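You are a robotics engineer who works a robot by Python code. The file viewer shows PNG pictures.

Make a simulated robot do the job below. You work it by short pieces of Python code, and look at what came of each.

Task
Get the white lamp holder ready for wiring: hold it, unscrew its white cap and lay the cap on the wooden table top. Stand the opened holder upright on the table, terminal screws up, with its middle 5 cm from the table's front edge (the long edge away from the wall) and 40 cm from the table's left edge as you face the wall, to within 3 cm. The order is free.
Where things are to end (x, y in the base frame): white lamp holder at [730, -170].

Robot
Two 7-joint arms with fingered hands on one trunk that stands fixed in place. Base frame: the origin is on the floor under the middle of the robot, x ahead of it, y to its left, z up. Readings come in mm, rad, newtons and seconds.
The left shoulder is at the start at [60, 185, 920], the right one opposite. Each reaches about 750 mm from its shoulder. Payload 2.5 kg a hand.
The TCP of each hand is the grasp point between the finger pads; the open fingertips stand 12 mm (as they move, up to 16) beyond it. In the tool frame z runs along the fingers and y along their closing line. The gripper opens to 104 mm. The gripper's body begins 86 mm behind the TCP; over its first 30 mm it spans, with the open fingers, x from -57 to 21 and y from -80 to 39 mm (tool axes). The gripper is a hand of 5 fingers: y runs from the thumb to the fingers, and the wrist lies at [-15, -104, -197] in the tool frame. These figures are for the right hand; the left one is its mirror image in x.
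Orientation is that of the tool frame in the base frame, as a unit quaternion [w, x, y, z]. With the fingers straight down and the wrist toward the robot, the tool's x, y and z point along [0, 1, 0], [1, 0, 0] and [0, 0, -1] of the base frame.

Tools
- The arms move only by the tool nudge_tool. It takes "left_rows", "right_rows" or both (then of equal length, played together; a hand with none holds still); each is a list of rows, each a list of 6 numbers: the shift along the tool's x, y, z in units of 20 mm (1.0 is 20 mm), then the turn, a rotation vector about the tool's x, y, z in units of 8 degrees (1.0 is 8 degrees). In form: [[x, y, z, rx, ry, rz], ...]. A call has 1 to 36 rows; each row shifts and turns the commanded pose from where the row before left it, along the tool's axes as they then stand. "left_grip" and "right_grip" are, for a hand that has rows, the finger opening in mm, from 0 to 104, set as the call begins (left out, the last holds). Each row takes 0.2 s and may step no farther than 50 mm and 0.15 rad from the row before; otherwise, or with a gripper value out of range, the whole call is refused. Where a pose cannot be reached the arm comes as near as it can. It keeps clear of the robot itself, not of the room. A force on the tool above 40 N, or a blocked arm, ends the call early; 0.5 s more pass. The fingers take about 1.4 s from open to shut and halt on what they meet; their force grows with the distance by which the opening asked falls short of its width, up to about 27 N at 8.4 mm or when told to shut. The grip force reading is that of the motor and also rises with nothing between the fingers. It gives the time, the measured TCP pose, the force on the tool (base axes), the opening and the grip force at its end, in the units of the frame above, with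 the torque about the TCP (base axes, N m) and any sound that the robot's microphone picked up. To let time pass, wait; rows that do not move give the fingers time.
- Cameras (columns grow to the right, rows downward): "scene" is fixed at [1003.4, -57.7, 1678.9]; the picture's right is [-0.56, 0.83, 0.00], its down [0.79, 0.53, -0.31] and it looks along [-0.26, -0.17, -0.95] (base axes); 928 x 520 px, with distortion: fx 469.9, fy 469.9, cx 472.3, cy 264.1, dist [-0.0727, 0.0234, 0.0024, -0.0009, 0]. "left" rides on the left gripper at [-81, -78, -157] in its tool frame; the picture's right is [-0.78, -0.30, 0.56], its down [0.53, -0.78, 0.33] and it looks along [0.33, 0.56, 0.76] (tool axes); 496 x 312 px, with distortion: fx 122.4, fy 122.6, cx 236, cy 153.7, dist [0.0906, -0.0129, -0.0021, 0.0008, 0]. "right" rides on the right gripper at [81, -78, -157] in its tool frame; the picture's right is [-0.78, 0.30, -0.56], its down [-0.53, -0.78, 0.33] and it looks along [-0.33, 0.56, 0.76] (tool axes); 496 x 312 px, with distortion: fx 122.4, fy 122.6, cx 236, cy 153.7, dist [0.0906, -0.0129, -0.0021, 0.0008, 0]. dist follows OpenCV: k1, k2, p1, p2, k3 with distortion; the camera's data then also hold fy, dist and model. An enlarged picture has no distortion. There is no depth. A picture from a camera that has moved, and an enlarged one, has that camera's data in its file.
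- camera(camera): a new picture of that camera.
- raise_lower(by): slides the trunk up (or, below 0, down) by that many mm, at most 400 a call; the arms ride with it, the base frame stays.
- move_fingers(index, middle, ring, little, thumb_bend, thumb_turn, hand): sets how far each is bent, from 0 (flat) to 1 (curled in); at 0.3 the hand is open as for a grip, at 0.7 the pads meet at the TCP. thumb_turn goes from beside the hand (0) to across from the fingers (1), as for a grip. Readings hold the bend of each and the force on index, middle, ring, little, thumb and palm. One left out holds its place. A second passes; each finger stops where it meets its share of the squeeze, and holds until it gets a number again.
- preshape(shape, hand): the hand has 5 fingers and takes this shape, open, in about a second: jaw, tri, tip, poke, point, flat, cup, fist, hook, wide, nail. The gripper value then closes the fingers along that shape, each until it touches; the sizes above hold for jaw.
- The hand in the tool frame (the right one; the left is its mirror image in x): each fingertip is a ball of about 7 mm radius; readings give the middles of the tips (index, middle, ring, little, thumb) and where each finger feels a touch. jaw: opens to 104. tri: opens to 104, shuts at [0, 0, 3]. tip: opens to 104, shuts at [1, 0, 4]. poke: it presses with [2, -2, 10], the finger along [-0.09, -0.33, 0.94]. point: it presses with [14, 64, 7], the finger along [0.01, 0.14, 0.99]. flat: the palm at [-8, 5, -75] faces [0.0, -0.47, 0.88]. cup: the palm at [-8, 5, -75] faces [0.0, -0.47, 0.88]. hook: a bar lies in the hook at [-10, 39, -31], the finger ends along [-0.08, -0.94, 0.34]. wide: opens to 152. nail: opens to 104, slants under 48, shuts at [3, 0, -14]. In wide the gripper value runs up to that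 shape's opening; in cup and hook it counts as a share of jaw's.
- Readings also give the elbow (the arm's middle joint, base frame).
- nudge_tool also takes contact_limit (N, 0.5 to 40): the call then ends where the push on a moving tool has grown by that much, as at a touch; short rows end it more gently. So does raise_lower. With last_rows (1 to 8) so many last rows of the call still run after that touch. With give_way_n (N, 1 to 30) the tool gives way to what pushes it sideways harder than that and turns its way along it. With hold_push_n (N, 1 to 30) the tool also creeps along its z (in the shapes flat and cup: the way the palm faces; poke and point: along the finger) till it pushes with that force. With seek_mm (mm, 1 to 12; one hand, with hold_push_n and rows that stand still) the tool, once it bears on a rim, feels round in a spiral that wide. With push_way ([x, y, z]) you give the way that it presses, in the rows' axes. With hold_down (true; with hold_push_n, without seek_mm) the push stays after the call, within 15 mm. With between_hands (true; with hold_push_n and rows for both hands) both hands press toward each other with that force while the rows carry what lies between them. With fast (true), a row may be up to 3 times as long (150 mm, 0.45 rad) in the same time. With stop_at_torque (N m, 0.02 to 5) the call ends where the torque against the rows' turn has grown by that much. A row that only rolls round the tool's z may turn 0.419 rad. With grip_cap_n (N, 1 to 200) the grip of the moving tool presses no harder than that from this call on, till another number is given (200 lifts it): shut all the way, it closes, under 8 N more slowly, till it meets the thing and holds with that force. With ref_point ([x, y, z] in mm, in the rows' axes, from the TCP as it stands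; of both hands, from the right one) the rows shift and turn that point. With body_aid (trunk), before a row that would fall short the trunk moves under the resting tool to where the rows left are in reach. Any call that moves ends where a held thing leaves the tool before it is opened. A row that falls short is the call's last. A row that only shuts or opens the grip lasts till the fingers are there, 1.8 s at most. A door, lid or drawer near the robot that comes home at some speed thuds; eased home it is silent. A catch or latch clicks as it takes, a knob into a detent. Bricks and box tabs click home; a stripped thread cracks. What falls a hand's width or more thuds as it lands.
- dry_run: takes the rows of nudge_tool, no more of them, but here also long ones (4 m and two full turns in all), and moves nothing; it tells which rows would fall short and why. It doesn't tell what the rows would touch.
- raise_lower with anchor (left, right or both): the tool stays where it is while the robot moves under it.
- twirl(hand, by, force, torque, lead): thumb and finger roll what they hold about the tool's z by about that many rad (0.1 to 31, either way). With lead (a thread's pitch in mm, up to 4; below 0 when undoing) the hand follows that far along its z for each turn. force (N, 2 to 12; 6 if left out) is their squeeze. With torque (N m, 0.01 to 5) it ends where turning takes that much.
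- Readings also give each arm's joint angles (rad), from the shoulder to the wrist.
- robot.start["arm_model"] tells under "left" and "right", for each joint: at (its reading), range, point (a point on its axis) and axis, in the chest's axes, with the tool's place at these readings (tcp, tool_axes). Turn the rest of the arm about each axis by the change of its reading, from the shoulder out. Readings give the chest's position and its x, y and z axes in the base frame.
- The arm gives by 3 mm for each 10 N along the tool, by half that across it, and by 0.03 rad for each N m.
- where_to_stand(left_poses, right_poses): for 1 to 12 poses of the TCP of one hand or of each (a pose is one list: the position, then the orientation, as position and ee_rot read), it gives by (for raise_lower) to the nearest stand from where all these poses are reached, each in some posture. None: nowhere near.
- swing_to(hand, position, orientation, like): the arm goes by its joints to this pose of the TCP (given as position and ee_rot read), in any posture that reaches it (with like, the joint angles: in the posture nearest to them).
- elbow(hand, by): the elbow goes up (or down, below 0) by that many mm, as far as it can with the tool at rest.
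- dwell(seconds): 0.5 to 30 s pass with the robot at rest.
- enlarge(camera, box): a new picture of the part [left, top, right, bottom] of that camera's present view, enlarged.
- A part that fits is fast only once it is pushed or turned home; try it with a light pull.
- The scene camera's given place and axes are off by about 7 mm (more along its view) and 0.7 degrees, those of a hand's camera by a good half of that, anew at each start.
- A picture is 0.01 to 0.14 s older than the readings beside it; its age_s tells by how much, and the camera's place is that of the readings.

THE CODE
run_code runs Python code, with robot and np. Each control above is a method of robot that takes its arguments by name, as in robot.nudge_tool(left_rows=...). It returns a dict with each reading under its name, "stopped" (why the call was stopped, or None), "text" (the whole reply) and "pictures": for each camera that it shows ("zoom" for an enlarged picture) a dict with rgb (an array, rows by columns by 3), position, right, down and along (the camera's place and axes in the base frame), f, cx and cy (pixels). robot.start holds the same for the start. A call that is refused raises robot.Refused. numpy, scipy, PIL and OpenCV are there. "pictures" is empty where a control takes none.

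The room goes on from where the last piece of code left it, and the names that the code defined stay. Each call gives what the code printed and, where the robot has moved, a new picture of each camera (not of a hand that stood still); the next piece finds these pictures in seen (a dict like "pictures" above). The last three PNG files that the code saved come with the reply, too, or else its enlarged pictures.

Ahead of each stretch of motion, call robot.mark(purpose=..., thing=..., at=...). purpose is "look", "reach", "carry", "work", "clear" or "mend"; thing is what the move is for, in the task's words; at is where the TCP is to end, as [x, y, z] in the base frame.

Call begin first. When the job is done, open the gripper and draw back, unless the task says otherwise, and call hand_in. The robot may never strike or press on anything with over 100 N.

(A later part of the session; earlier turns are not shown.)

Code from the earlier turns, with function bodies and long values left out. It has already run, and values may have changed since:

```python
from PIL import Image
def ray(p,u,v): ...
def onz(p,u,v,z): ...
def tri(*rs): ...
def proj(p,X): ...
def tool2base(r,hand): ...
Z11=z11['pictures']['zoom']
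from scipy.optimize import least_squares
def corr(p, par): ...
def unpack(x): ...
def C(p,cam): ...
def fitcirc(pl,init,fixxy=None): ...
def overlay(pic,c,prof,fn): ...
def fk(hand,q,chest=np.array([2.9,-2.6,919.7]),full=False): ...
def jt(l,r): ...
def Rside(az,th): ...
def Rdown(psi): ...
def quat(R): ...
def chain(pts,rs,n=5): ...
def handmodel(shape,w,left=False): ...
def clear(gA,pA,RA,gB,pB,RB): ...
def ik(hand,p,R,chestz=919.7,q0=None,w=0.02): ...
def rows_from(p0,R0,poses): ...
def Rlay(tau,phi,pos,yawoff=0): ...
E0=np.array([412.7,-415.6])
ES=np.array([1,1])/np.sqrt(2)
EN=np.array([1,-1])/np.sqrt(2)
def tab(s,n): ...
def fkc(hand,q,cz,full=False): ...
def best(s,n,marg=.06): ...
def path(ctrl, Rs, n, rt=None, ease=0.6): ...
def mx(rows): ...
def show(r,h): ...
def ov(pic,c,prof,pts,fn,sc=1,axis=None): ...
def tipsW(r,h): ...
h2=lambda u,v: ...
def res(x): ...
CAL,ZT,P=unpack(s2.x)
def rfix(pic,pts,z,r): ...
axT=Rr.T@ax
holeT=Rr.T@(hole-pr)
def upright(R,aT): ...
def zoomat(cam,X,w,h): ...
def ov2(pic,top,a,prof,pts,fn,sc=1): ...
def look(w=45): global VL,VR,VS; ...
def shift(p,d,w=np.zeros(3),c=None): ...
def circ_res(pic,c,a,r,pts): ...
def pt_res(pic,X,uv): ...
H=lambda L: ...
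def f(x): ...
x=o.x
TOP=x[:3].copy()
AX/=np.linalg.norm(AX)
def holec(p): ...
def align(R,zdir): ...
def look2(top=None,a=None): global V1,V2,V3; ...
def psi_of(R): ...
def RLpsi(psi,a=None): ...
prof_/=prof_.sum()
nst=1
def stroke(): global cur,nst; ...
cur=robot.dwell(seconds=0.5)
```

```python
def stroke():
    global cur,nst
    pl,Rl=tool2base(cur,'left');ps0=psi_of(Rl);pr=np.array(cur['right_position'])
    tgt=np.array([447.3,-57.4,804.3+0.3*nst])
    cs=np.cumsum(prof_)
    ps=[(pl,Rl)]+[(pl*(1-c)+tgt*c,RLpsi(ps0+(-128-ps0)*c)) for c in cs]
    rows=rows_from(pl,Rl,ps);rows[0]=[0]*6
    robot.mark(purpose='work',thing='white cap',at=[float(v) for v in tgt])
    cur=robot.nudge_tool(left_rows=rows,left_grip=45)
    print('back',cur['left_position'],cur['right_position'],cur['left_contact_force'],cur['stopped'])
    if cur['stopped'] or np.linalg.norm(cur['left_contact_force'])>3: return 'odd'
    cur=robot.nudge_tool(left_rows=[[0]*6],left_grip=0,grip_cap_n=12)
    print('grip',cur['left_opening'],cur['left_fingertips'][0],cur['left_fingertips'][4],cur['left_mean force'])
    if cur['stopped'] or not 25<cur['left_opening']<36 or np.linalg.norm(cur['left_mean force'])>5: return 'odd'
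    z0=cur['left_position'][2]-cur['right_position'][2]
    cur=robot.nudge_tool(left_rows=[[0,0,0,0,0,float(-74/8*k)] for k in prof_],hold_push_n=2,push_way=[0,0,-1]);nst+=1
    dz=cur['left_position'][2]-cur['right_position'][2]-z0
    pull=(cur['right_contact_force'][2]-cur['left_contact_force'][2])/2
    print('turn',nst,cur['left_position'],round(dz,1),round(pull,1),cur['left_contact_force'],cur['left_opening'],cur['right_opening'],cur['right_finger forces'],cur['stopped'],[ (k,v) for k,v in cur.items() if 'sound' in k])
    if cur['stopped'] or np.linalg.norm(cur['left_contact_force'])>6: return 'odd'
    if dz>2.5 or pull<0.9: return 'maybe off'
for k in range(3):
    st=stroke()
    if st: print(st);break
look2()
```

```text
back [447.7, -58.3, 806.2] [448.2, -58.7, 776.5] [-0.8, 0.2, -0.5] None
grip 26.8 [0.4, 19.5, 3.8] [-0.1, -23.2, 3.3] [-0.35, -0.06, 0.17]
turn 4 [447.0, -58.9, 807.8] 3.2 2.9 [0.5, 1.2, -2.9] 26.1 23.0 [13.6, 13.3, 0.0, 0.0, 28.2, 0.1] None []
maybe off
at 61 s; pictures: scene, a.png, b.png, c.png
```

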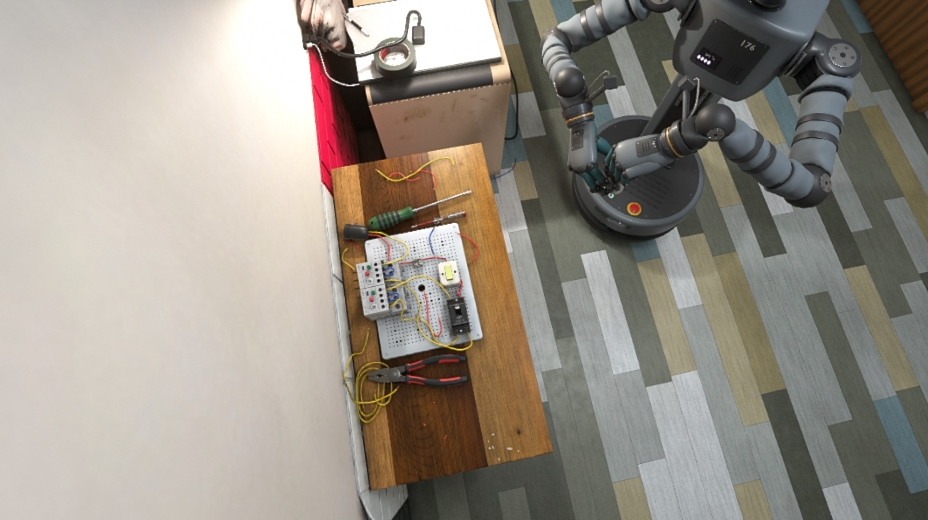

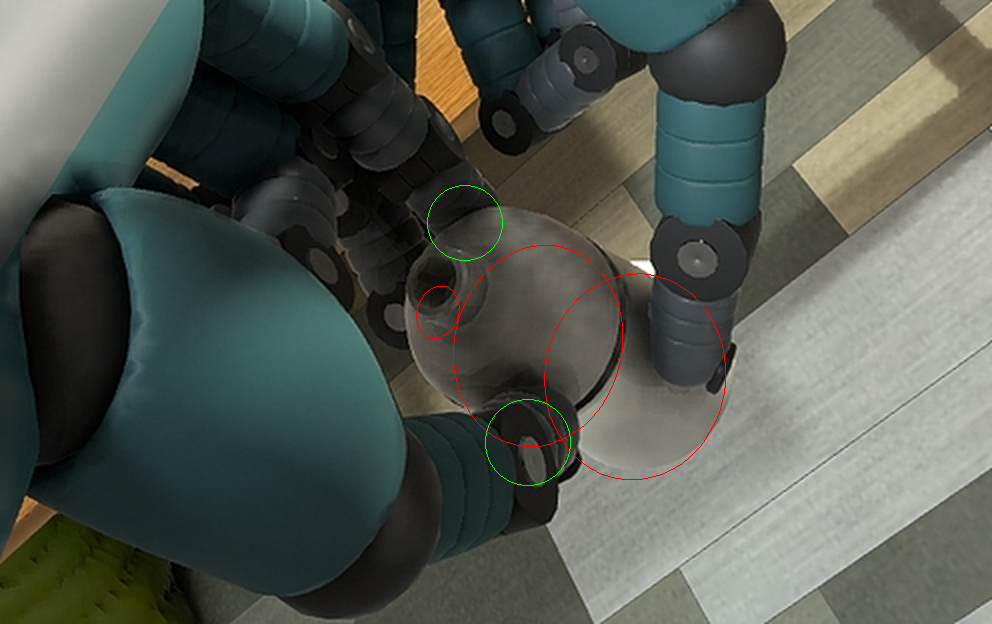

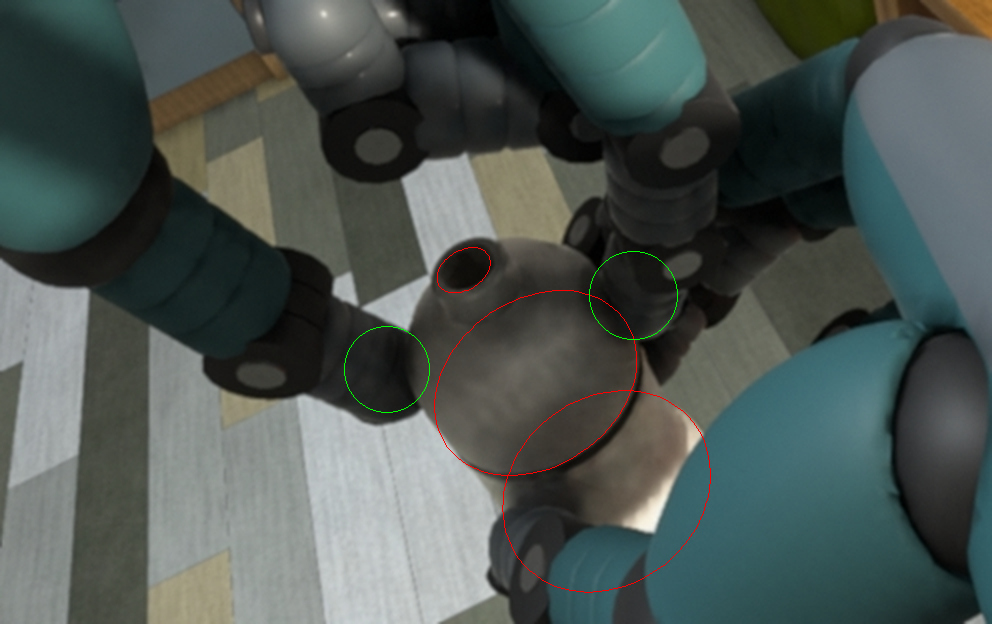

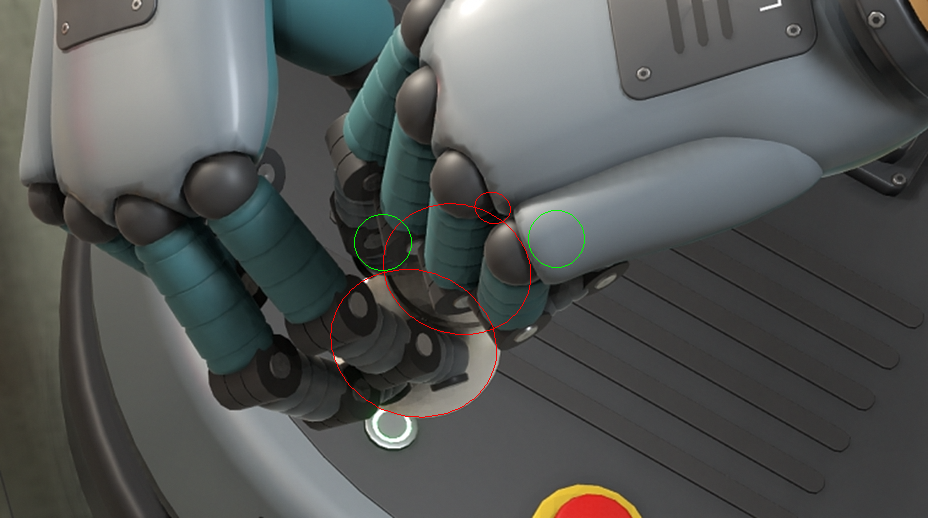

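```python
def go(nmax):
    for k in range(nmax):
        st=stroke()
        if st=='maybe off':
            pull=(cur['right_contact_force'][2]-cur['left_contact_force'][2])/2
            if pull>1.3 and cur['left_position'][2]-cur['right_position'][2]<37: continue
        if st: print(st);break
go(3)
look2()
```

```text
back [448.1, -58.0, 807.4] [447.8, -58.7, 776.3] [0.7, 0.9, 0.8] None
grip 25.8 [0.2, 19.7, 4.8] [-0.6, -23.5, 3.0] [-0.7, -1.11, 0.21]
turn 5 [449.6, -56.4, 807.6] -0.5 1.6 [0.5, 1.2, -1.8] 25.1 23.1 [14.0, 12.5, 0.1, 0.0, 28.4, 0.0] None []
back [444.3, -59.1, 807.1] [447.4, -58.6, 776.2] [0.6, 0.4, 0.6] None
grip 29.8 [-0.2, 21.6, 4.0] [0.3, -22.6, 3.3] [0.4, 0.39, 0.08]
turn 6 [446.0, -57.7, 808.2] 0.7 1.7 [-0.2, 1.1, -1.6] 27.0 22.7 [14.5, 11.8, 0.0, 0.0, 28.1, 0.0] None []
back [446.3, -58.1, 809.1] [447.8, -58.8, 776.5] [0.1, 0.6, 0.7] None
grip 27.2 [-0.2, 19.5, 3.4] [-1.6, -22.5, 2.9] [-0.14, 0.08, 0.09]
turn 7 [446.5, -57.6, 812.5] 5.4 0.2 [0.1, 0.4, -0.2] 26.5 22.1 [12.9, 13.3, 0.0, 0.1, 27.5, 0.0] None []
maybe off
at 81 s; pictures: scene, left, a.png, b.png, c.png
```

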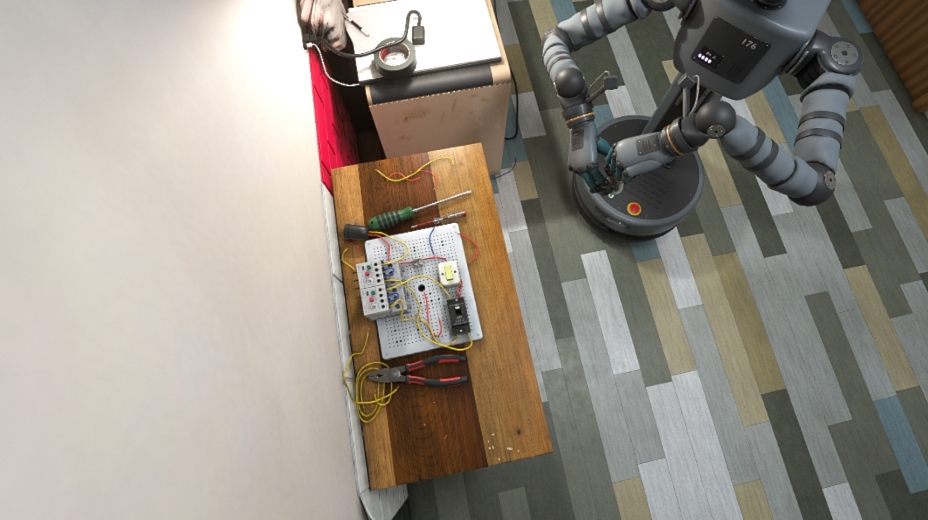

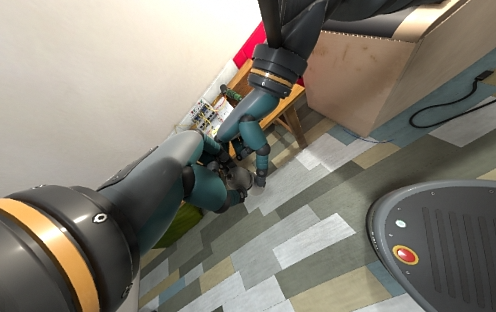

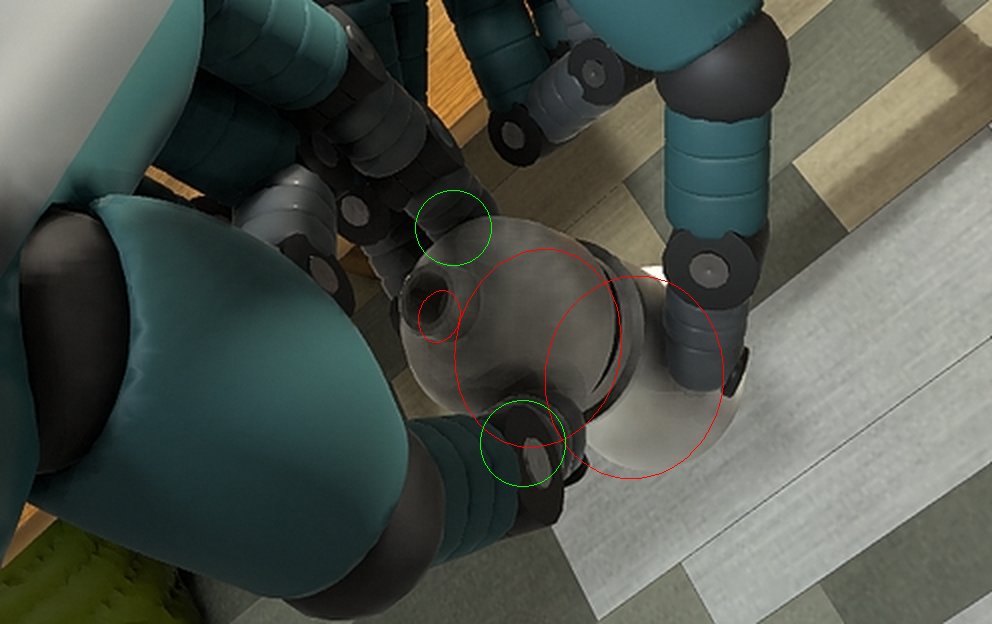

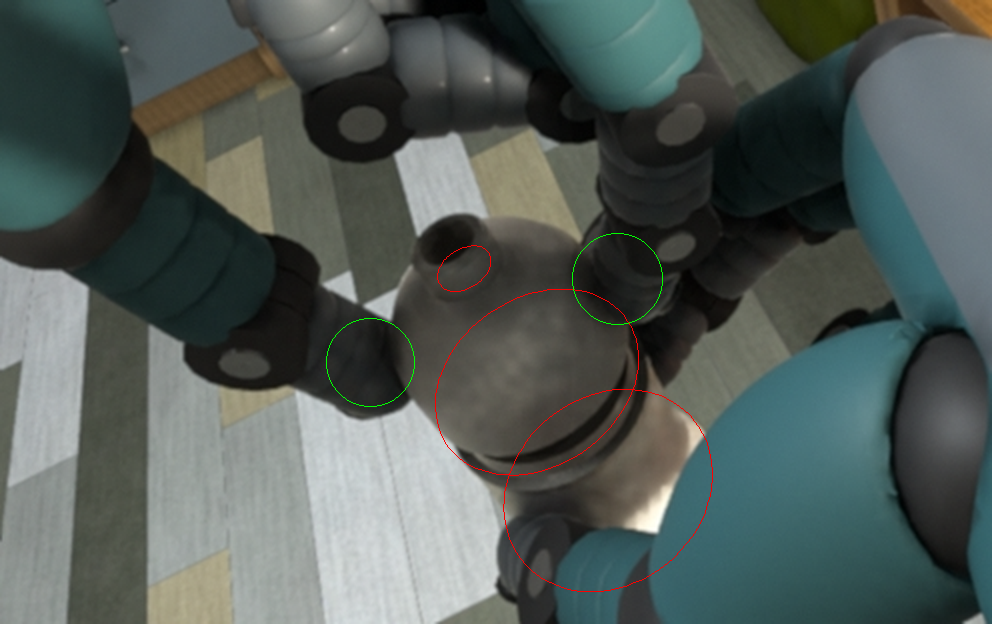

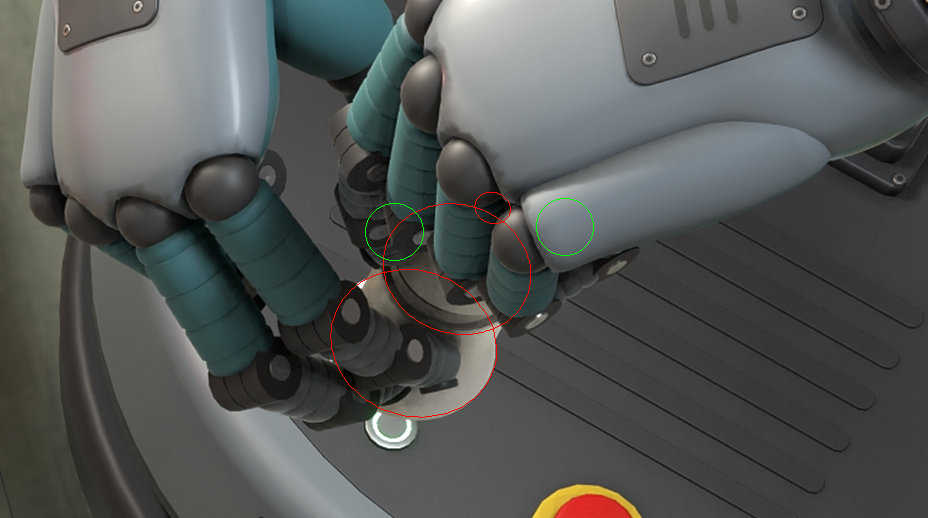

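```python
BOX=[205,150,275,215]
c0=robot.enlarge(camera='left',box=BOX)['pictures']['zoom']
pl,Rl=tool2base(cur,'left')
robot.mark(purpose='carry',thing='white cap',at=[float(v) for v in pl+[0,0,36]])
cur=robot.nudge_tool(left_rows=[[0,0,-k/20,0,0,0] for k in (4,6,8,9,9)],contact_limit=3,grip_cap_n=8);show(cur,'left');show(cur,'right')
c1=robot.enlarge(camera='left',box=BOX)['pictures']['zoom']
Image.fromarray(np.hstack([c0['rgb'],c1['rgb']])).save('a.png')
pr,Rr=tool2base(cur,'right')
W2=zoomat('right',TOP-[0,0,5],50,45);W3=zoomat('scene',TOP-[0,0,15],30,30)
Image.fromarray(W2['rgb']).resize((992,624),Image.LANCZOS).save('b.png');Image.fromarray(W3['rgb']).save('c.png')
```

```text
{'position': [445.1, -60.3, 847.9], 'ee_rot': [-0.013, 0.951, 0.308, 0.007], 'contact_force': [-0.3, 0.4, 0.2], 'wrist_torque': [0.0, 0.01, 0.02], 'opening': 27.9, 'gripper_force': 7.7, 'shape': 'tip', 'bend': [0.59, 1.0, 1.0, 1.0, 0.58, 1.0], 'finger forces': [7.5, 0.1, 0.0, 0.0, 7.7, 0.1], 'fingertips': [[-0.2, 19.5, 3.4], [8.5, -2.0, -58.3], [25.1, -4.4, -64.9], [37.2, -6.0, -71.2], [0.0, -23.0, 3.3]], 'touch': [[0.1, 15.9, 4.1], None, None, None, [1.3, -17.7, 2.8]], 'joint angles': [1.541, 0.286, -1.073, 1.648, 1.323, -1.484, 0.351], 'elbow': [324.0, 245.5, 928.6]} stopped: None clock 82.8 [2.9, -1.0, 927.0]
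{'position': [447.7, -58.7, 776.4], 'ee_rot': [-0.34, 0.581, 0.667, 0.319], 'contact_force': [-0.9, -0.7, -1.3], 'wrist_torque': [0.01, 0.0, 0.0], 'opening': 22.1, 'gripper_force': 27.2, 'shape': 'tri', 'bend': [0.62, 0.61, 1.0, 1.0, 0.58, 1.0], 'finger forces': [12.7, 13.1, 0.0, 0.0, 27.1, 0.0], 'fingertips': [[7.2, 17.9, 4.1], [-9.0, 18.5, 3.6], [-24.6, -4.2, -65.3], [-37.0, -6.7, -70.7], [-0.5, -24.4, 3.0]], 'touch': [[7.0, 13.4, 3.6], [-10.7, 15.4, 4.2], None, None, [-0.5, -19.7, 2.8]], 'joint angles': [0.452, 0.702, -0.288, 2.04, 1.279, -1.059, 0.834], 'elbow': [169.1, -355.9, 746.8]} stopped: None clock 82.8 [2.9, -1.0, 927.0]
at 83 s; pictures: scene, left, a.png, b.png, c.png
```

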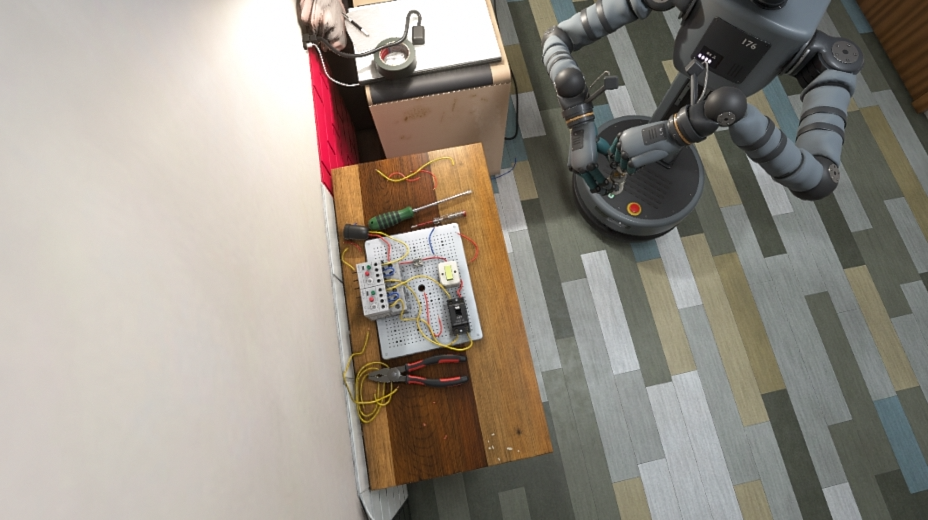

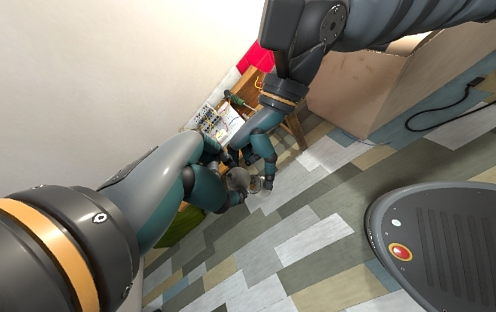

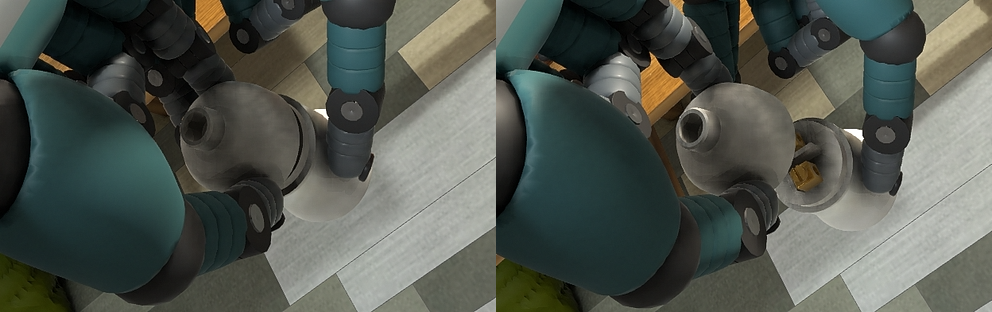

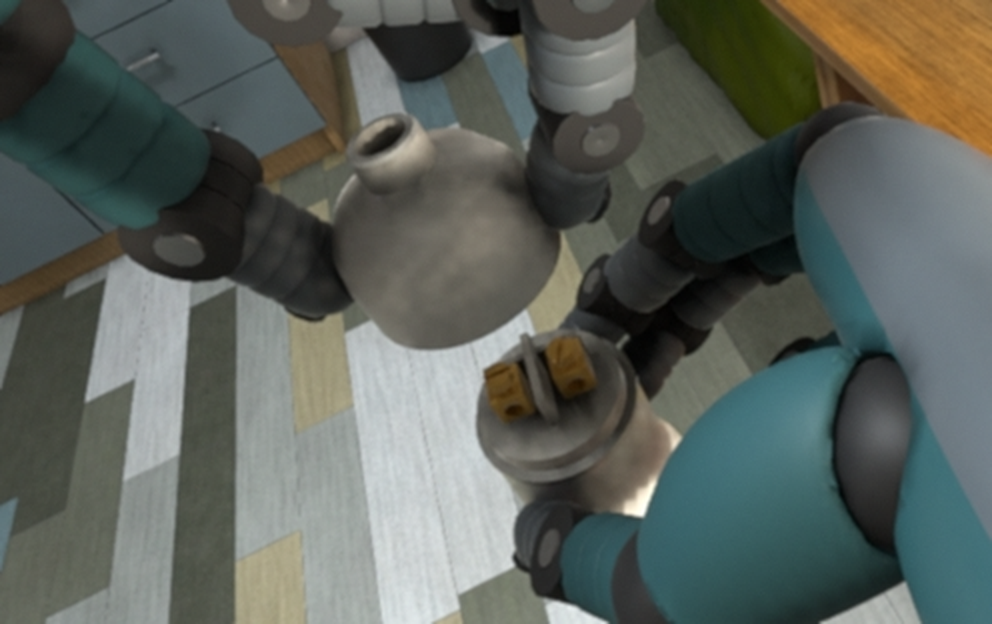

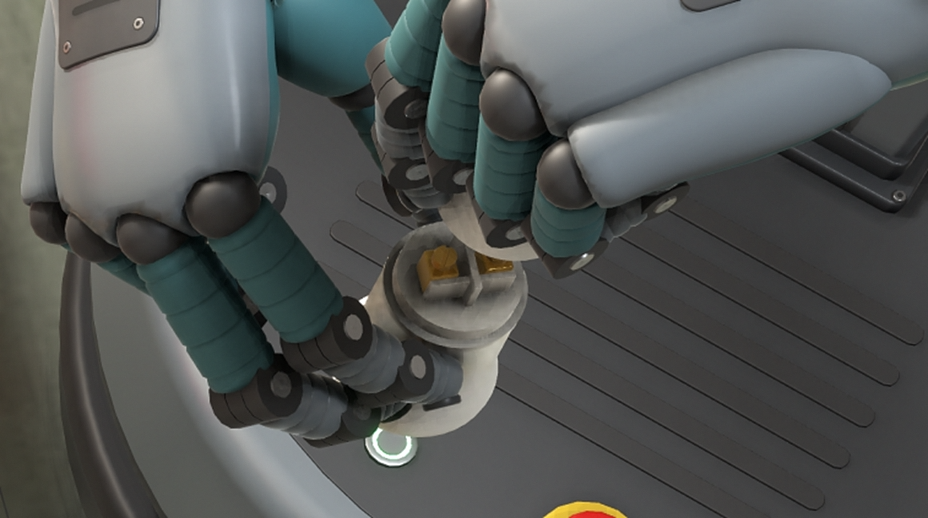

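```python
pl,Rl=tool2base(cur,'left');pr,Rr=tool2base(cur,'right');c1c=C(c1,'l')
def f2(y):
    ct=y[:3];ca=np.r_[y[3:5],1];ca/=np.linalg.norm(ca);sh=y[5:8];a=np.r_[y[8:10],1];a/=np.linalg.norm(a)
    dS,dL,dR=y[10:13],y[13:16],y[16:19]
    s_,l_,r_=shift(W3,dS),shift(c1c,dL,x[14:17]),shift(W2,dR)
    o=list((dS-x[5:8])/2)+list((dL-x[8:11])/1.)+list((dR-x[11:14])/2.5)
    m=pt_res(l_,ct,(196,128))+pt_res(r_,ct,h2(381,139))
    m+=circ_res(r_,ct-30*ca,ca,18.3,H([(365,312),(390,340),(430,350),(480,340),(530,305),(557,255)]))
    m+=circ_res(l_,ct-30*ca,ca,18.3,[(297,140),(290,165),(290,110),(275,92)])
    m+=circ_res(r_,sh,a,18.3,H([(477,420),(490,460),(540,484),(600,465),(632,425),(637,385)]))
    m+=circ_res(s_,sh,a,18.3,[(385,275),(395,310),(425,338),(465,347),(505,335),(525,305)])
    m+=circ_res(l_,sh,a,18.3,[(356,160),(350,187),(335,206),(312,212),(347,133)])
    m+=circ_res(s_,sh-39*a,a,21.3,[(497,385),(485,413),(455,432),(420,436)])
    m+=circ_res(l_,sh-39*a,a,21.3,[(400,185),(385,215),(350,231),(320,222)])
    T=tipsW(cur,'left')
    t=pt_res(r_,T[4],h2(312,272))+pt_res(r_,T[0],h2(570,185))
    return np.r_[o,np.array(m)/.4,np.array(t)/1.5]
o=least_squares(f2,np.r_[pl+[0,0,15],0,0,TOP-30*AX,0,0,x[5:8],x[8:11],x[11:14]]);y=o.x
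print(o.cost,y[:3],np.degrees(y[3:5]),y[5:8],np.degrees(y[8:10]),y[10:]);print(o.fun)
ca=np.r_[y[3:5],1];ca/=np.linalg.norm(ca);capTopT=Rl.T@(y[:3]-pl);capAxT=Rl.T@ca;print('cap',capTopT,capAxT)
a=np.r_[y[8:10],1];a/=np.linalg.norm(a);axT2=Rr.T@a;footT=Rr.T@(y[5:8]-y[16:19]-43*a-pr);print('holder',axT2,footT,axT,holeT-73*axT)
def sn(X): return np.array([(X[:2]-E0)@ES,(X[:2]-E0)@EN])
E0=np.array([414.3,-416.2])
for n_,uv,z_ in (('wire',(490,142),574),('wire',(530,165),566),('wire',(551,200),563),('wire',(545,222),563),('wire',(525,233),563),('board',(492,115),572),('board',(570,470),572),('tester',(515,77),567)):
    X=onz(C(Z11,'s'),*uv,z_);print(n_,X,sn(X))
print(sn(np.array([730,-170.])),sn(P[3]))
```

```text
30.84402368529712 [443.61 -60.35 865.81] [-1.63 -1.66] [445.12 -58.43 788.93] [-2.07 -4.06] [ 4.77 -1.8   1.11 -1.26 -0.39 -1.45 -1.06 -1.06  2.74]
[ 0.17 -1.1   0.14 -0.2   1.41 -0.43 -0.59 -0.75  0.63  1.33  2.07  0.95 -1.05  0.14 -0.85  1.85 -0.37 -0.44  0.5   0.45 -0.78 -0.67 -2.26 -0.06  1.66 -0.51
 -0.87 -0.32  0.27 -0.12 -0.99 -1.49 -1.43  0.01  0.19 -0.05 -2.07 -0.64 -0.8   0.45 -0.9   0.08 -1.46  0.7   0.82  0.32  3.12 -0.23 -0.86  1.95  0.67  0.18
  0.66 -1.03 -0.53 -1.44]
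cap [ -0.86  -1.2  -17.91] [-0.02 -0.01 -1.  ]
holder [ 0.79 -0.01 -0.62] [-24.82  -0.45  22.28] [ 0.83  0.03 -0.56] [-22.88  -2.48  16.7 ]
wire [ 673.6  -315.88  574.  ] [254.29 112.41]
wire [ 669.61 -281.22  566.  ] [275.97  85.09]
wire [ 683.51 -252.32  563.  ] [306.24  74.48]
wire [ 700.96 -246.25  563.  ] [322.87  82.52]
wire [ 716.9  -254.07  563.  ] [328.62  99.33]
board [ 653.55 -327.74  572.  ] [231.72 106.63]
board [ 850.72 -124.5   572.  ] [514.86 102.33]
tester [ 615.18 -332.08  567.  ] [201.53  82.56]
[397.32  49.14] [142.94  55.76]
at 83 s; pictures: none, as the robot has not moved
```

```python
GOAL=np.array([731,-169.5,559.3])
axU=(axT2*.7+axT*.3);axU/=np.linalg.norm(axU)
RG=upright(Rside(25,36),axU);PG=GOAL-RG@footT;print(PG,RG[:,2])
DROP=230
HOV=PG+[0,0,DROP+28]
capP=np.r_[tab(262,28),580.];RLY=Rlay(35,45,capP,-8);print(capP,RLY[:,2],capP+RLY@[15,-104,-197])
LWAIT=np.array([470,25,885.])
n=17
psR=path([pr,pr+[110,-40,-10],HOV+[-60,0,0],HOV],[Rr,RG],n)
psL=path([pl,pl+[-10,50,35],LWAIT],[Rl,RLY],n-5);psL+= [psL[-1]]*5
rowsR,rowsL=rows_from(pr,Rr,psR),rows_from(pl,Rl,psL);print(mx(rowsR),mx(rowsL))
gR=handmodel('tri',28);gR['holder']=np.array([np.r_[footT+axU*h_,20] for h_ in (10,30,45)])
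gL=handmodel('tip',30,True);gL['cap']=np.array([[0,0,2,19.],[0,0,-8,15]])
for i in range(0,n,2):print(i,clear(gR,*psR[i],gL,*psL[i]))
print(robot.dry_run(right_rows=rowsR,left_rows=rowsL)['text'])
print(robot.dry_run(left_rows=rows_from(pl,Rl,[(LWAIT,RLY),(capP+[0,0,DROP+30],RLY),(capP+[0,0,DROP-3],RLY)]),right_rows=rows_from(pr,Rr,[([520,-440,950],Rside(10,36))]*3))['text'])
```

```text
[ 728.63 -171.14  592.53] [ 0.72  0.34 -0.6 ]
[ 619.36 -250.74  580.  ] [ 0.24 -0.52 -0.82] [ 485.44 -112.45  693.11]
(np.float64(24.1), np.float64(0.096)) (np.float64(10.9), np.float64(0.093))
0 [(23, 'holder', 'cap'), (35, 'holder', 'index'), (35, 'index', 'index')]
2 [(44, 'holder', 'cap'), (48, 'holder', 'index'), (51, 'thumb', 'cap')]
4 [(77, 'thumb', 'cap'), (78, 'thumb', 'index'), (79, 'holder', 'index')]
6 [(104, 'cam', 'index'), (108, 'thumb', 'index'), (110, 'thumb', 'cap')]
8 [(128, 'cam', 'index'), (139, 'thumb', 'index'), (141, 'cam', 'cap')]
10 [(150, 'cam', 'index'), (160, 'wrist', 'cap'), (162, 'cam', 'cap')]
12 [(149, 'wrist', 'cap'), (152, 'wrist', 'index'), (165, 'cam', 'index')]
14 [(139, 'wrist', 'cap'), (139, 'wrist', 'index'), (153, 'wrist', 'middle')]
16 [(128, 'wrist', 'index'), (133, 'wrist', 'cap'), (142, 'wrist', 'middle')]
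every row is in reach
left fingertips at the last pose, as now bent (base frame): [[489.0, 19.0, 890.0], [458.0, 63.0, 929.0], [461.0, 81.0, 927.0], [463.0, 95.0, 926.0], [451.0, 30.0, 874.0]]
right fingertips at the last pose, as now bent (base frame): [[743.0, -184.0, 854.0], [735.0, -189.0, 842.0], [667.0, -196.0, 870.0], [655.0, -199.0, 864.0], [721.0, -148.0, 849.0]]
every row is in reach
left fingertips at the last pose, as now bent (base frame): [[639.0, -256.0, 813.0], [607.0, -213.0, 851.0], [611.0, -195.0, 849.0], [612.0, -181.0, 848.0], [600.0, -246.0, 796.0]]
right fingertips at the last pose, as now bent (base frame): [[531.0, -456.0, 954.0], [522.0, -459.0, 941.0], [454.0, -448.0, 968.0], [442.0, -448.0, 962.0], [518.0, -416.0, 948.0]]
at 83 s; pictures: scene
```

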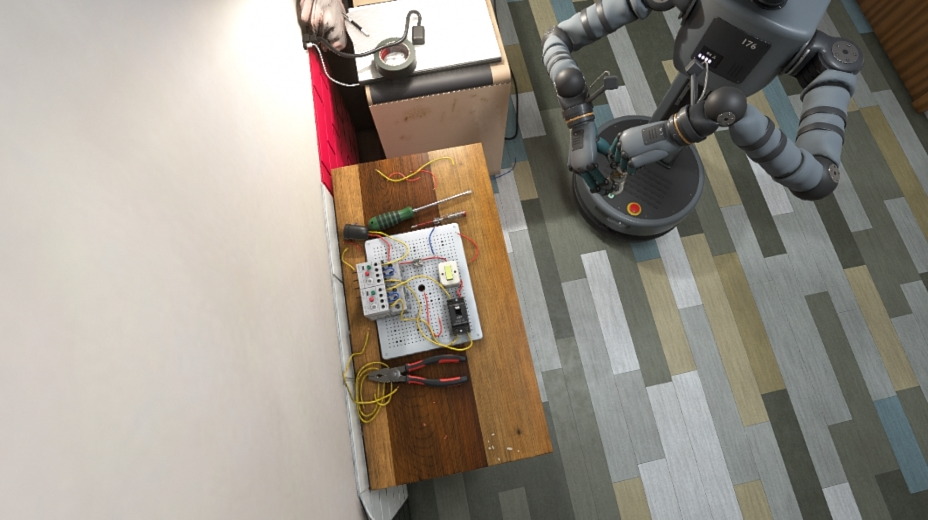

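```python
robot.mark(purpose='carry',thing='white lamp holder',at=[float(v) for v in PG])
cur=robot.nudge_tool(right_rows=rowsR,left_rows=rowsL);show(cur,'right');show(cur,'left')
c2=robot.enlarge(camera='left',box=BOX)['pictures']['zoom']
Image.fromarray(np.hstack([c1['rgb'],c2['rgb']])).save('a.png')
pr,Rr=tool2base(cur,'right');ft=pr+Rr@footT;a=Rr@axT2
W2=zoomat('right',ft+30*a,42,36);W3=zoomat('scene',ft+25*a,30,30)
PB=[(43,18.3),(4,21.3)]
ov2(W2,ft,a,PB,tipsW(cur,'right')[[0,1,4]],'b.png',2);ov2(W3,ft,a,PB,tipsW(cur,'right')[[0,1,4]],'c.png')
```

```text
{'position': [729.8, -171.5, 851.8], 'ee_rot': [-0.097, 0.874, 0.194, 0.435], 'contact_force': [1.2, 0.4, -0.1], 'wrist_torque': [0.01, 0.02, -0.04], 'opening': 22.1, 'gripper_force': 26.3, 'shape': 'tri', 'bend': [0.62, 0.61, 1.0, 1.0, 0.58, 1.0], 'finger forces': [13.3, 12.7, 0.0, 0.0, 27.0, 0.0], 'fingertips': [[7.2, 17.9, 4.1], [-9.0, 18.5, 3.6], [-24.6, -4.2, -65.3], [-37.0, -6.7, -70.7], [-0.5, -24.4, 3.0]], 'touch': [[6.7, 14.2, 4.1], [-9.4, 14.9, 4.5], None, None, [-1.0, -19.8, 2.9]], 'joint angles': [1.204, 0.162, -0.471, 1.059, -0.04, -1.246, 1.759], 'elbow': [314.4, -219.8, 839.7]} stopped: None clock 87.2 [4.2, 0.3, 919.8]
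{'position': [471.6, 25.5, 884.3], 'ee_rot': [0.296, 0.781, 0.548, -0.053], 'contact_force': [-0.4, 0.4, 0.7], 'wrist_torque': [0.0, 0.02, -0.01], 'opening': 27.9, 'gripper_force': 8.3, 'shape': 'tip', 'bend': [0.59, 1.0, 1.0, 1.0, 0.58, 1.0], 'finger forces': [7.5, 0.0, 0.0, 0.0, 7.6, 0.1], 'fingertips': [[-0.2, 19.5, 3.4], [8.5, -2.0, -58.3], [25.1, -4.4, -64.9], [37.2, -6.0, -71.2], [0.0, -23.0, 3.3]], 'touch': [[-0.3, 16.0, 4.0], None, None, None, [1.1, -18.4, 2.8]], 'joint angles': [1.187, 0.768, -0.77, 2.157, 0.984, -1.178, 1.033], 'elbow': [252.4, 361.7, 856.5]} stopped: None clock 87.2 [4.2, 0.3, 919.8]
at 87 s; pictures: scene, right, left, a.png, b.png, c.png
```

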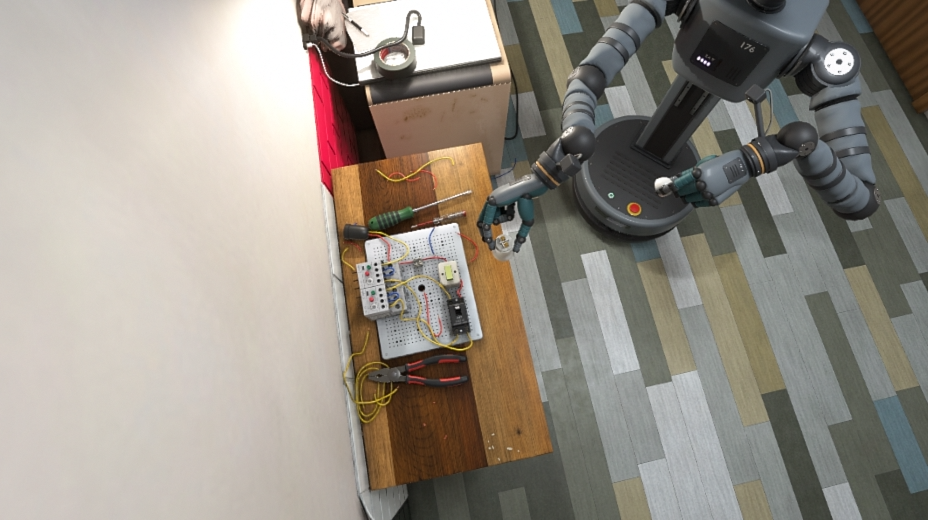

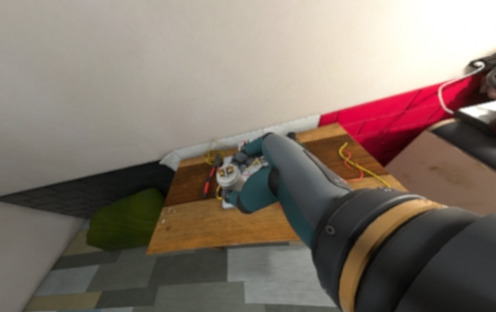

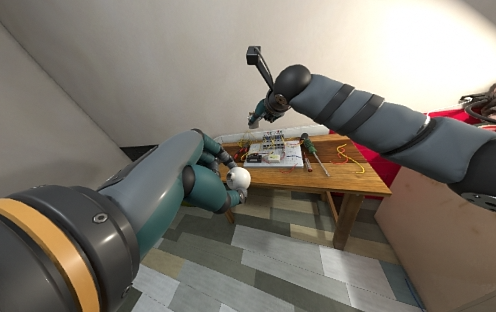

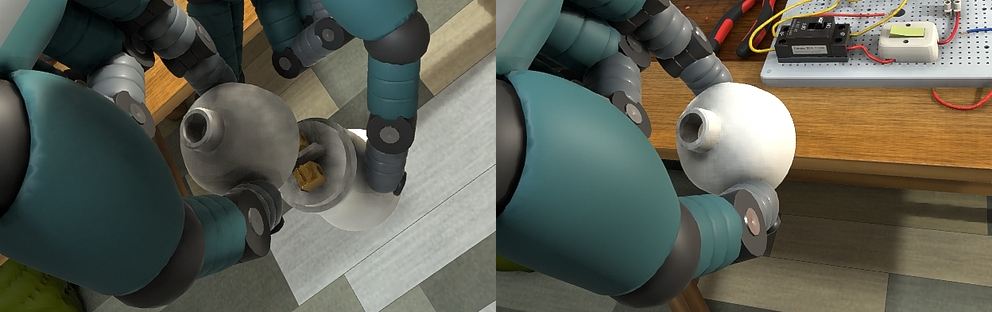

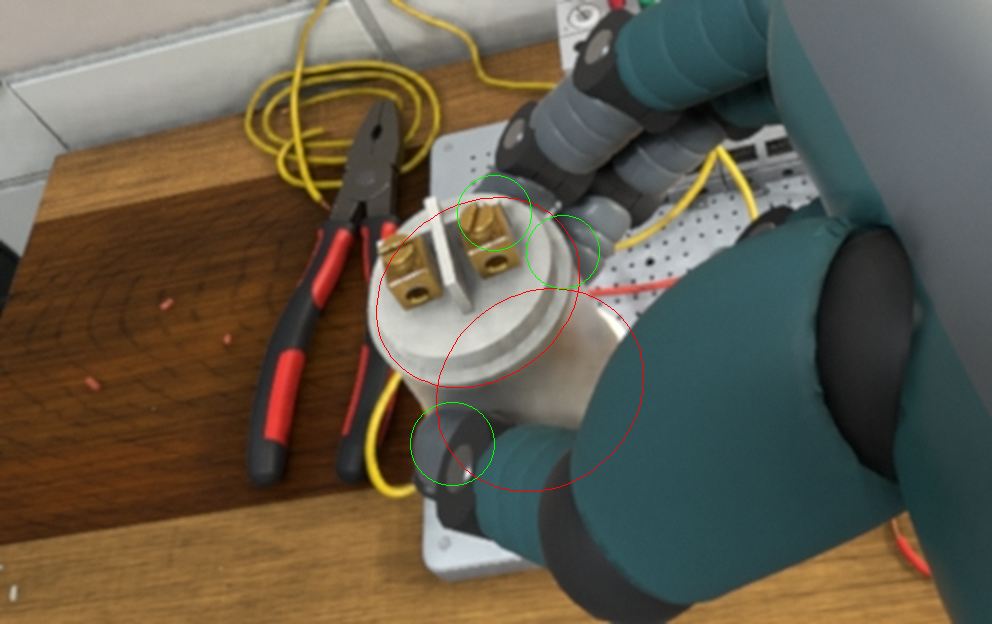

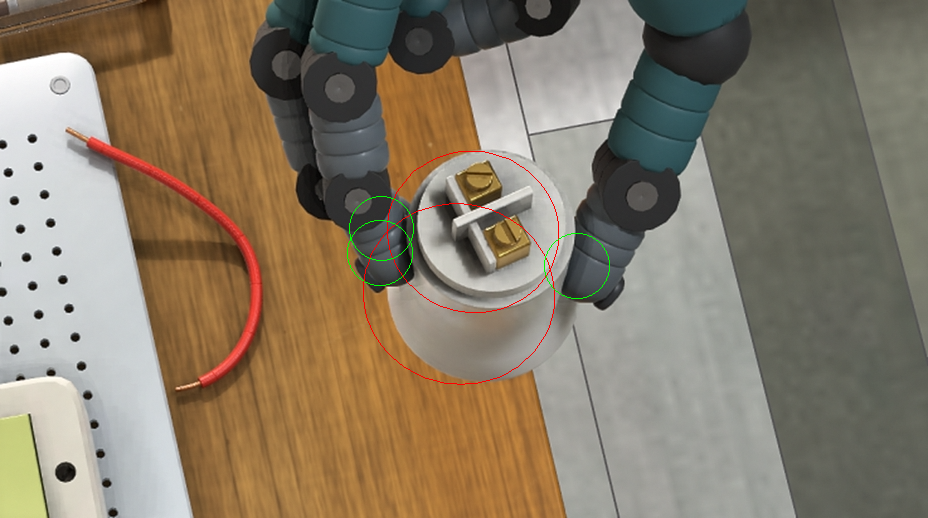

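```python
robot.mark(purpose='carry',thing='white lamp holder',at=[float(v) for v in PG])
cur=robot.raise_lower(by=-236);show(cur,'right');show(cur,'left')
pr,Rr=tool2base(cur,'right');ft=pr+Rr@footT;a=Rr@axT2;print(ft)
W2=zoomat('right',ft+30*a,42,36);W3=zoomat('scene',ft+25*a,24,24)
ov2(W2,ft,a,PB,tipsW(cur,'right')[[0,1,4]],'b.png',2);ov2(W3,ft,a,PB,tipsW(cur,'right')[[0,1,4]],'c.png')
W1=zoomat('left',ft+25*a,25,20);ov2(W1,ft,a,PB,tipsW(cur,'right')[[0,1,4]],'a.png',2)
```

```text
{'position': [729.0, -170.7, 617.2], 'ee_rot': [-0.098, 0.874, 0.194, 0.435], 'contact_force': [1.2, 0.5, 0.5], 'wrist_torque': [-0.01, 0.0, -0.04], 'opening': 21.8, 'gripper_force': 27.0, 'shape': 'tri', 'bend': [0.61, 0.61, 1.0, 1.0, 0.57, 1.0], 'finger forces': [14.1, 11.3, 0.1, 0.0, 26.6, 0.0], 'fingertips': [[7.2, 17.9, 4.1], [-9.0, 18.5, 3.6], [-24.6, -4.2, -65.3], [-37.0, -6.7, -70.7], [0.0, -23.7, 2.6]], 'touch': [[6.3, 14.2, 4.8], [-8.5, 15.3, 4.3], None, None, [-0.1, -20.1, 2.7]], 'joint angles': [1.21, 0.171, -0.497, 1.054, -0.023, -1.241, 1.777], 'elbow': [314.7, -225.1, 608.4]} stopped: None clock 90.6 [3.4, 0.2, 685.8]
{'position': [471.6, 26.3, 650.2], 'ee_rot': [0.296, 0.781, 0.548, -0.053], 'contact_force': [0.7, -0.7, 0.4], 'wrist_torque': [0.03, 0.01, 0.02], 'opening': 27.9, 'gripper_force': 8.5, 'shape': 'tip', 'bend': [0.59, 1.0, 1.0, 1.0, 0.58, 1.0], 'finger forces': [7.5, 0.0, 0.0, 0.0, 7.6, 0.0], 'fingertips': [[-0.2, 19.5, 3.4], [8.5, -2.0, -58.3], [25.1, -4.4, -64.9], [37.2, -6.0, -71.2], [0.0, -23.0, 3.3]], 'touch': [[-0.5, 15.5, 3.5], None, None, None, [0.3, -17.9, 3.1]], 'joint angles': [1.197, 0.775, -0.787, 2.155, 0.984, -1.166, 1.04], 'elbow': [254.7, 363.7, 624.2]} stopped: None clock 90.6 [3.4, 0.2, 685.8]
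[ 731.33 -169.02  583.97]
at 91 s; pictures: scene, right, left, b.png, c.png, a.png
```

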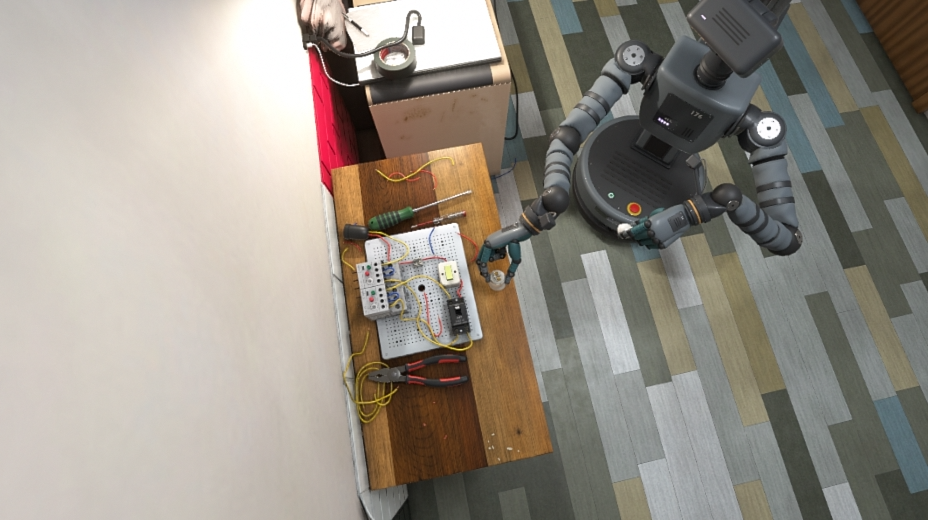

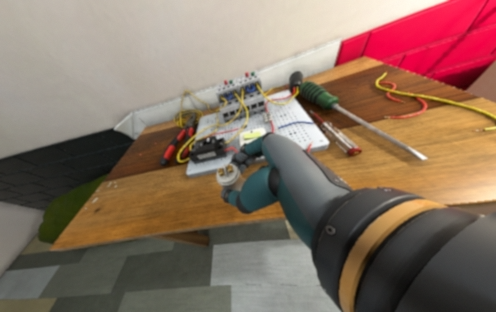

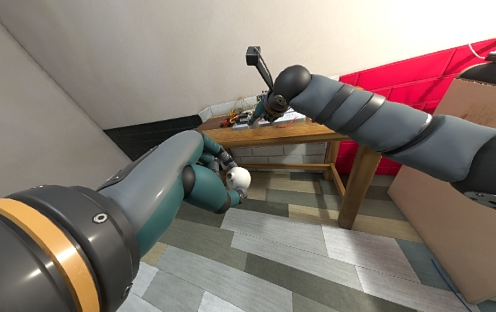

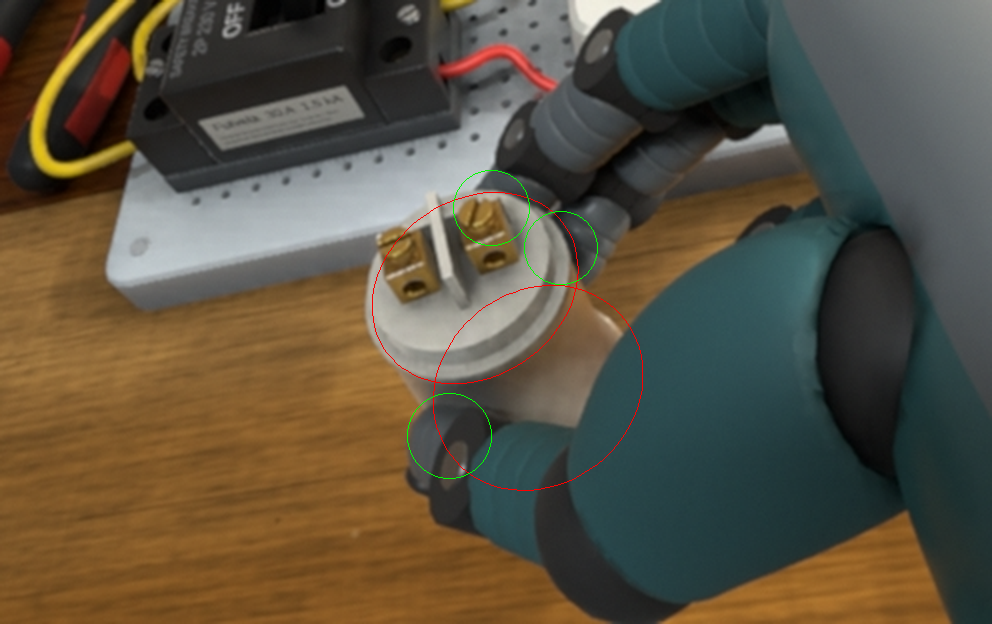

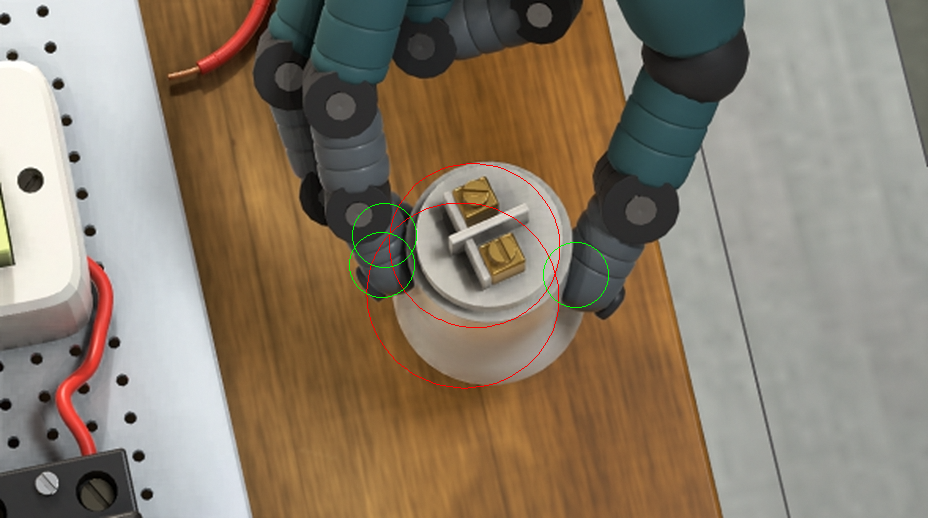

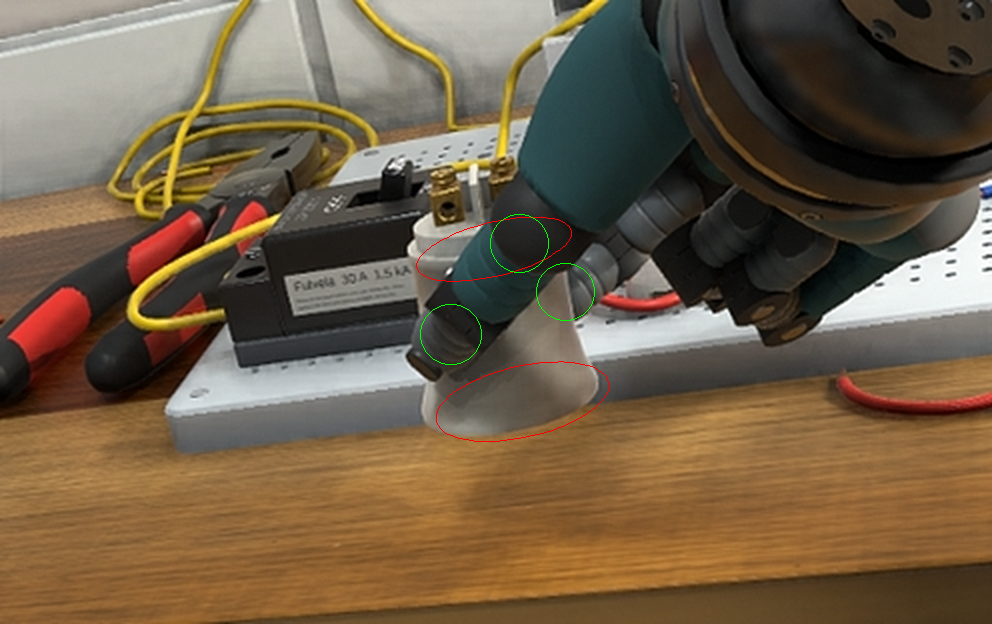

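```python
def f3(y):
    ft=y[:3];a=np.r_[y[3:5],1];a/=np.linalg.norm(a);dL,dR=y[5:8],y[8:11]
    s_,l_,r_=W3,shift(W1,dL),shift(W2,dR)
    m=circ_res(s_,ft+43*a,a,18.3,[(405,255),(415,290),(445,315),(490,323),(540,305),(568,265),(572,230),(540,178),(490,162)])
    m+=circ_res(s_,ft+4*a,a,21.3,[(394,300),(408,340),(445,373),(490,384),(540,370),(572,338),(582,310)])
    m+=circ_res(r_,ft+43*a,a,18.3,H([(365,305),(378,350),(420,378),(470,378),(530,345),(565,300),(573,255)]))
    m+=circ_res(r_,ft+4*a,a,21.3,H([(600,308),(620,330)]))
    m+=list(np.array(circ_res(l_,ft+2*a,a,21.3,H([(421,410),(440,430),(490,436),(550,422),(590,398),(599,378)])))*.5)
    m+=list(np.array(circ_res(l_,ft+43*a,a,18.3,H([(408,252)])))*.5)
    return np.r_[dL/3,dR/3,np.array(m)/.4]
o=least_squares(f3,np.r_[ft,0,0,np.zeros(6)]);print(o.cost,o.x[:3],np.degrees(o.x[3:5]),o.x[5:]);print(o.fun)
FT=o.x[:3];A3=np.r_[o.x[3:5],1];A3/=np.linalg.norm(A3)
```

```text
11.149040645968944 [ 727.89 -164.48  587.14] [ 1.54 -2.96] [ 0.18 -0.59 -1.9   0.    1.26 -0.52]
[ 0.06 -0.2  -0.63  0.    0.42 -0.17 -1.16  1.14  0.54 -0.94 -1.1  -1.01 -0.16 -0.35 -1.14 -1.05 -0.77 -0.43  0.19  0.41  0.37 -0.27 -0.62 -0.03  0.81  0.9
 -0.56 -0.42 -0.25  1.77 -0.63  1.44 -0.82  1.14  0.31 -0.76  0.89 -0.65]
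at 91 s; pictures: none, as the robot has not moved
```

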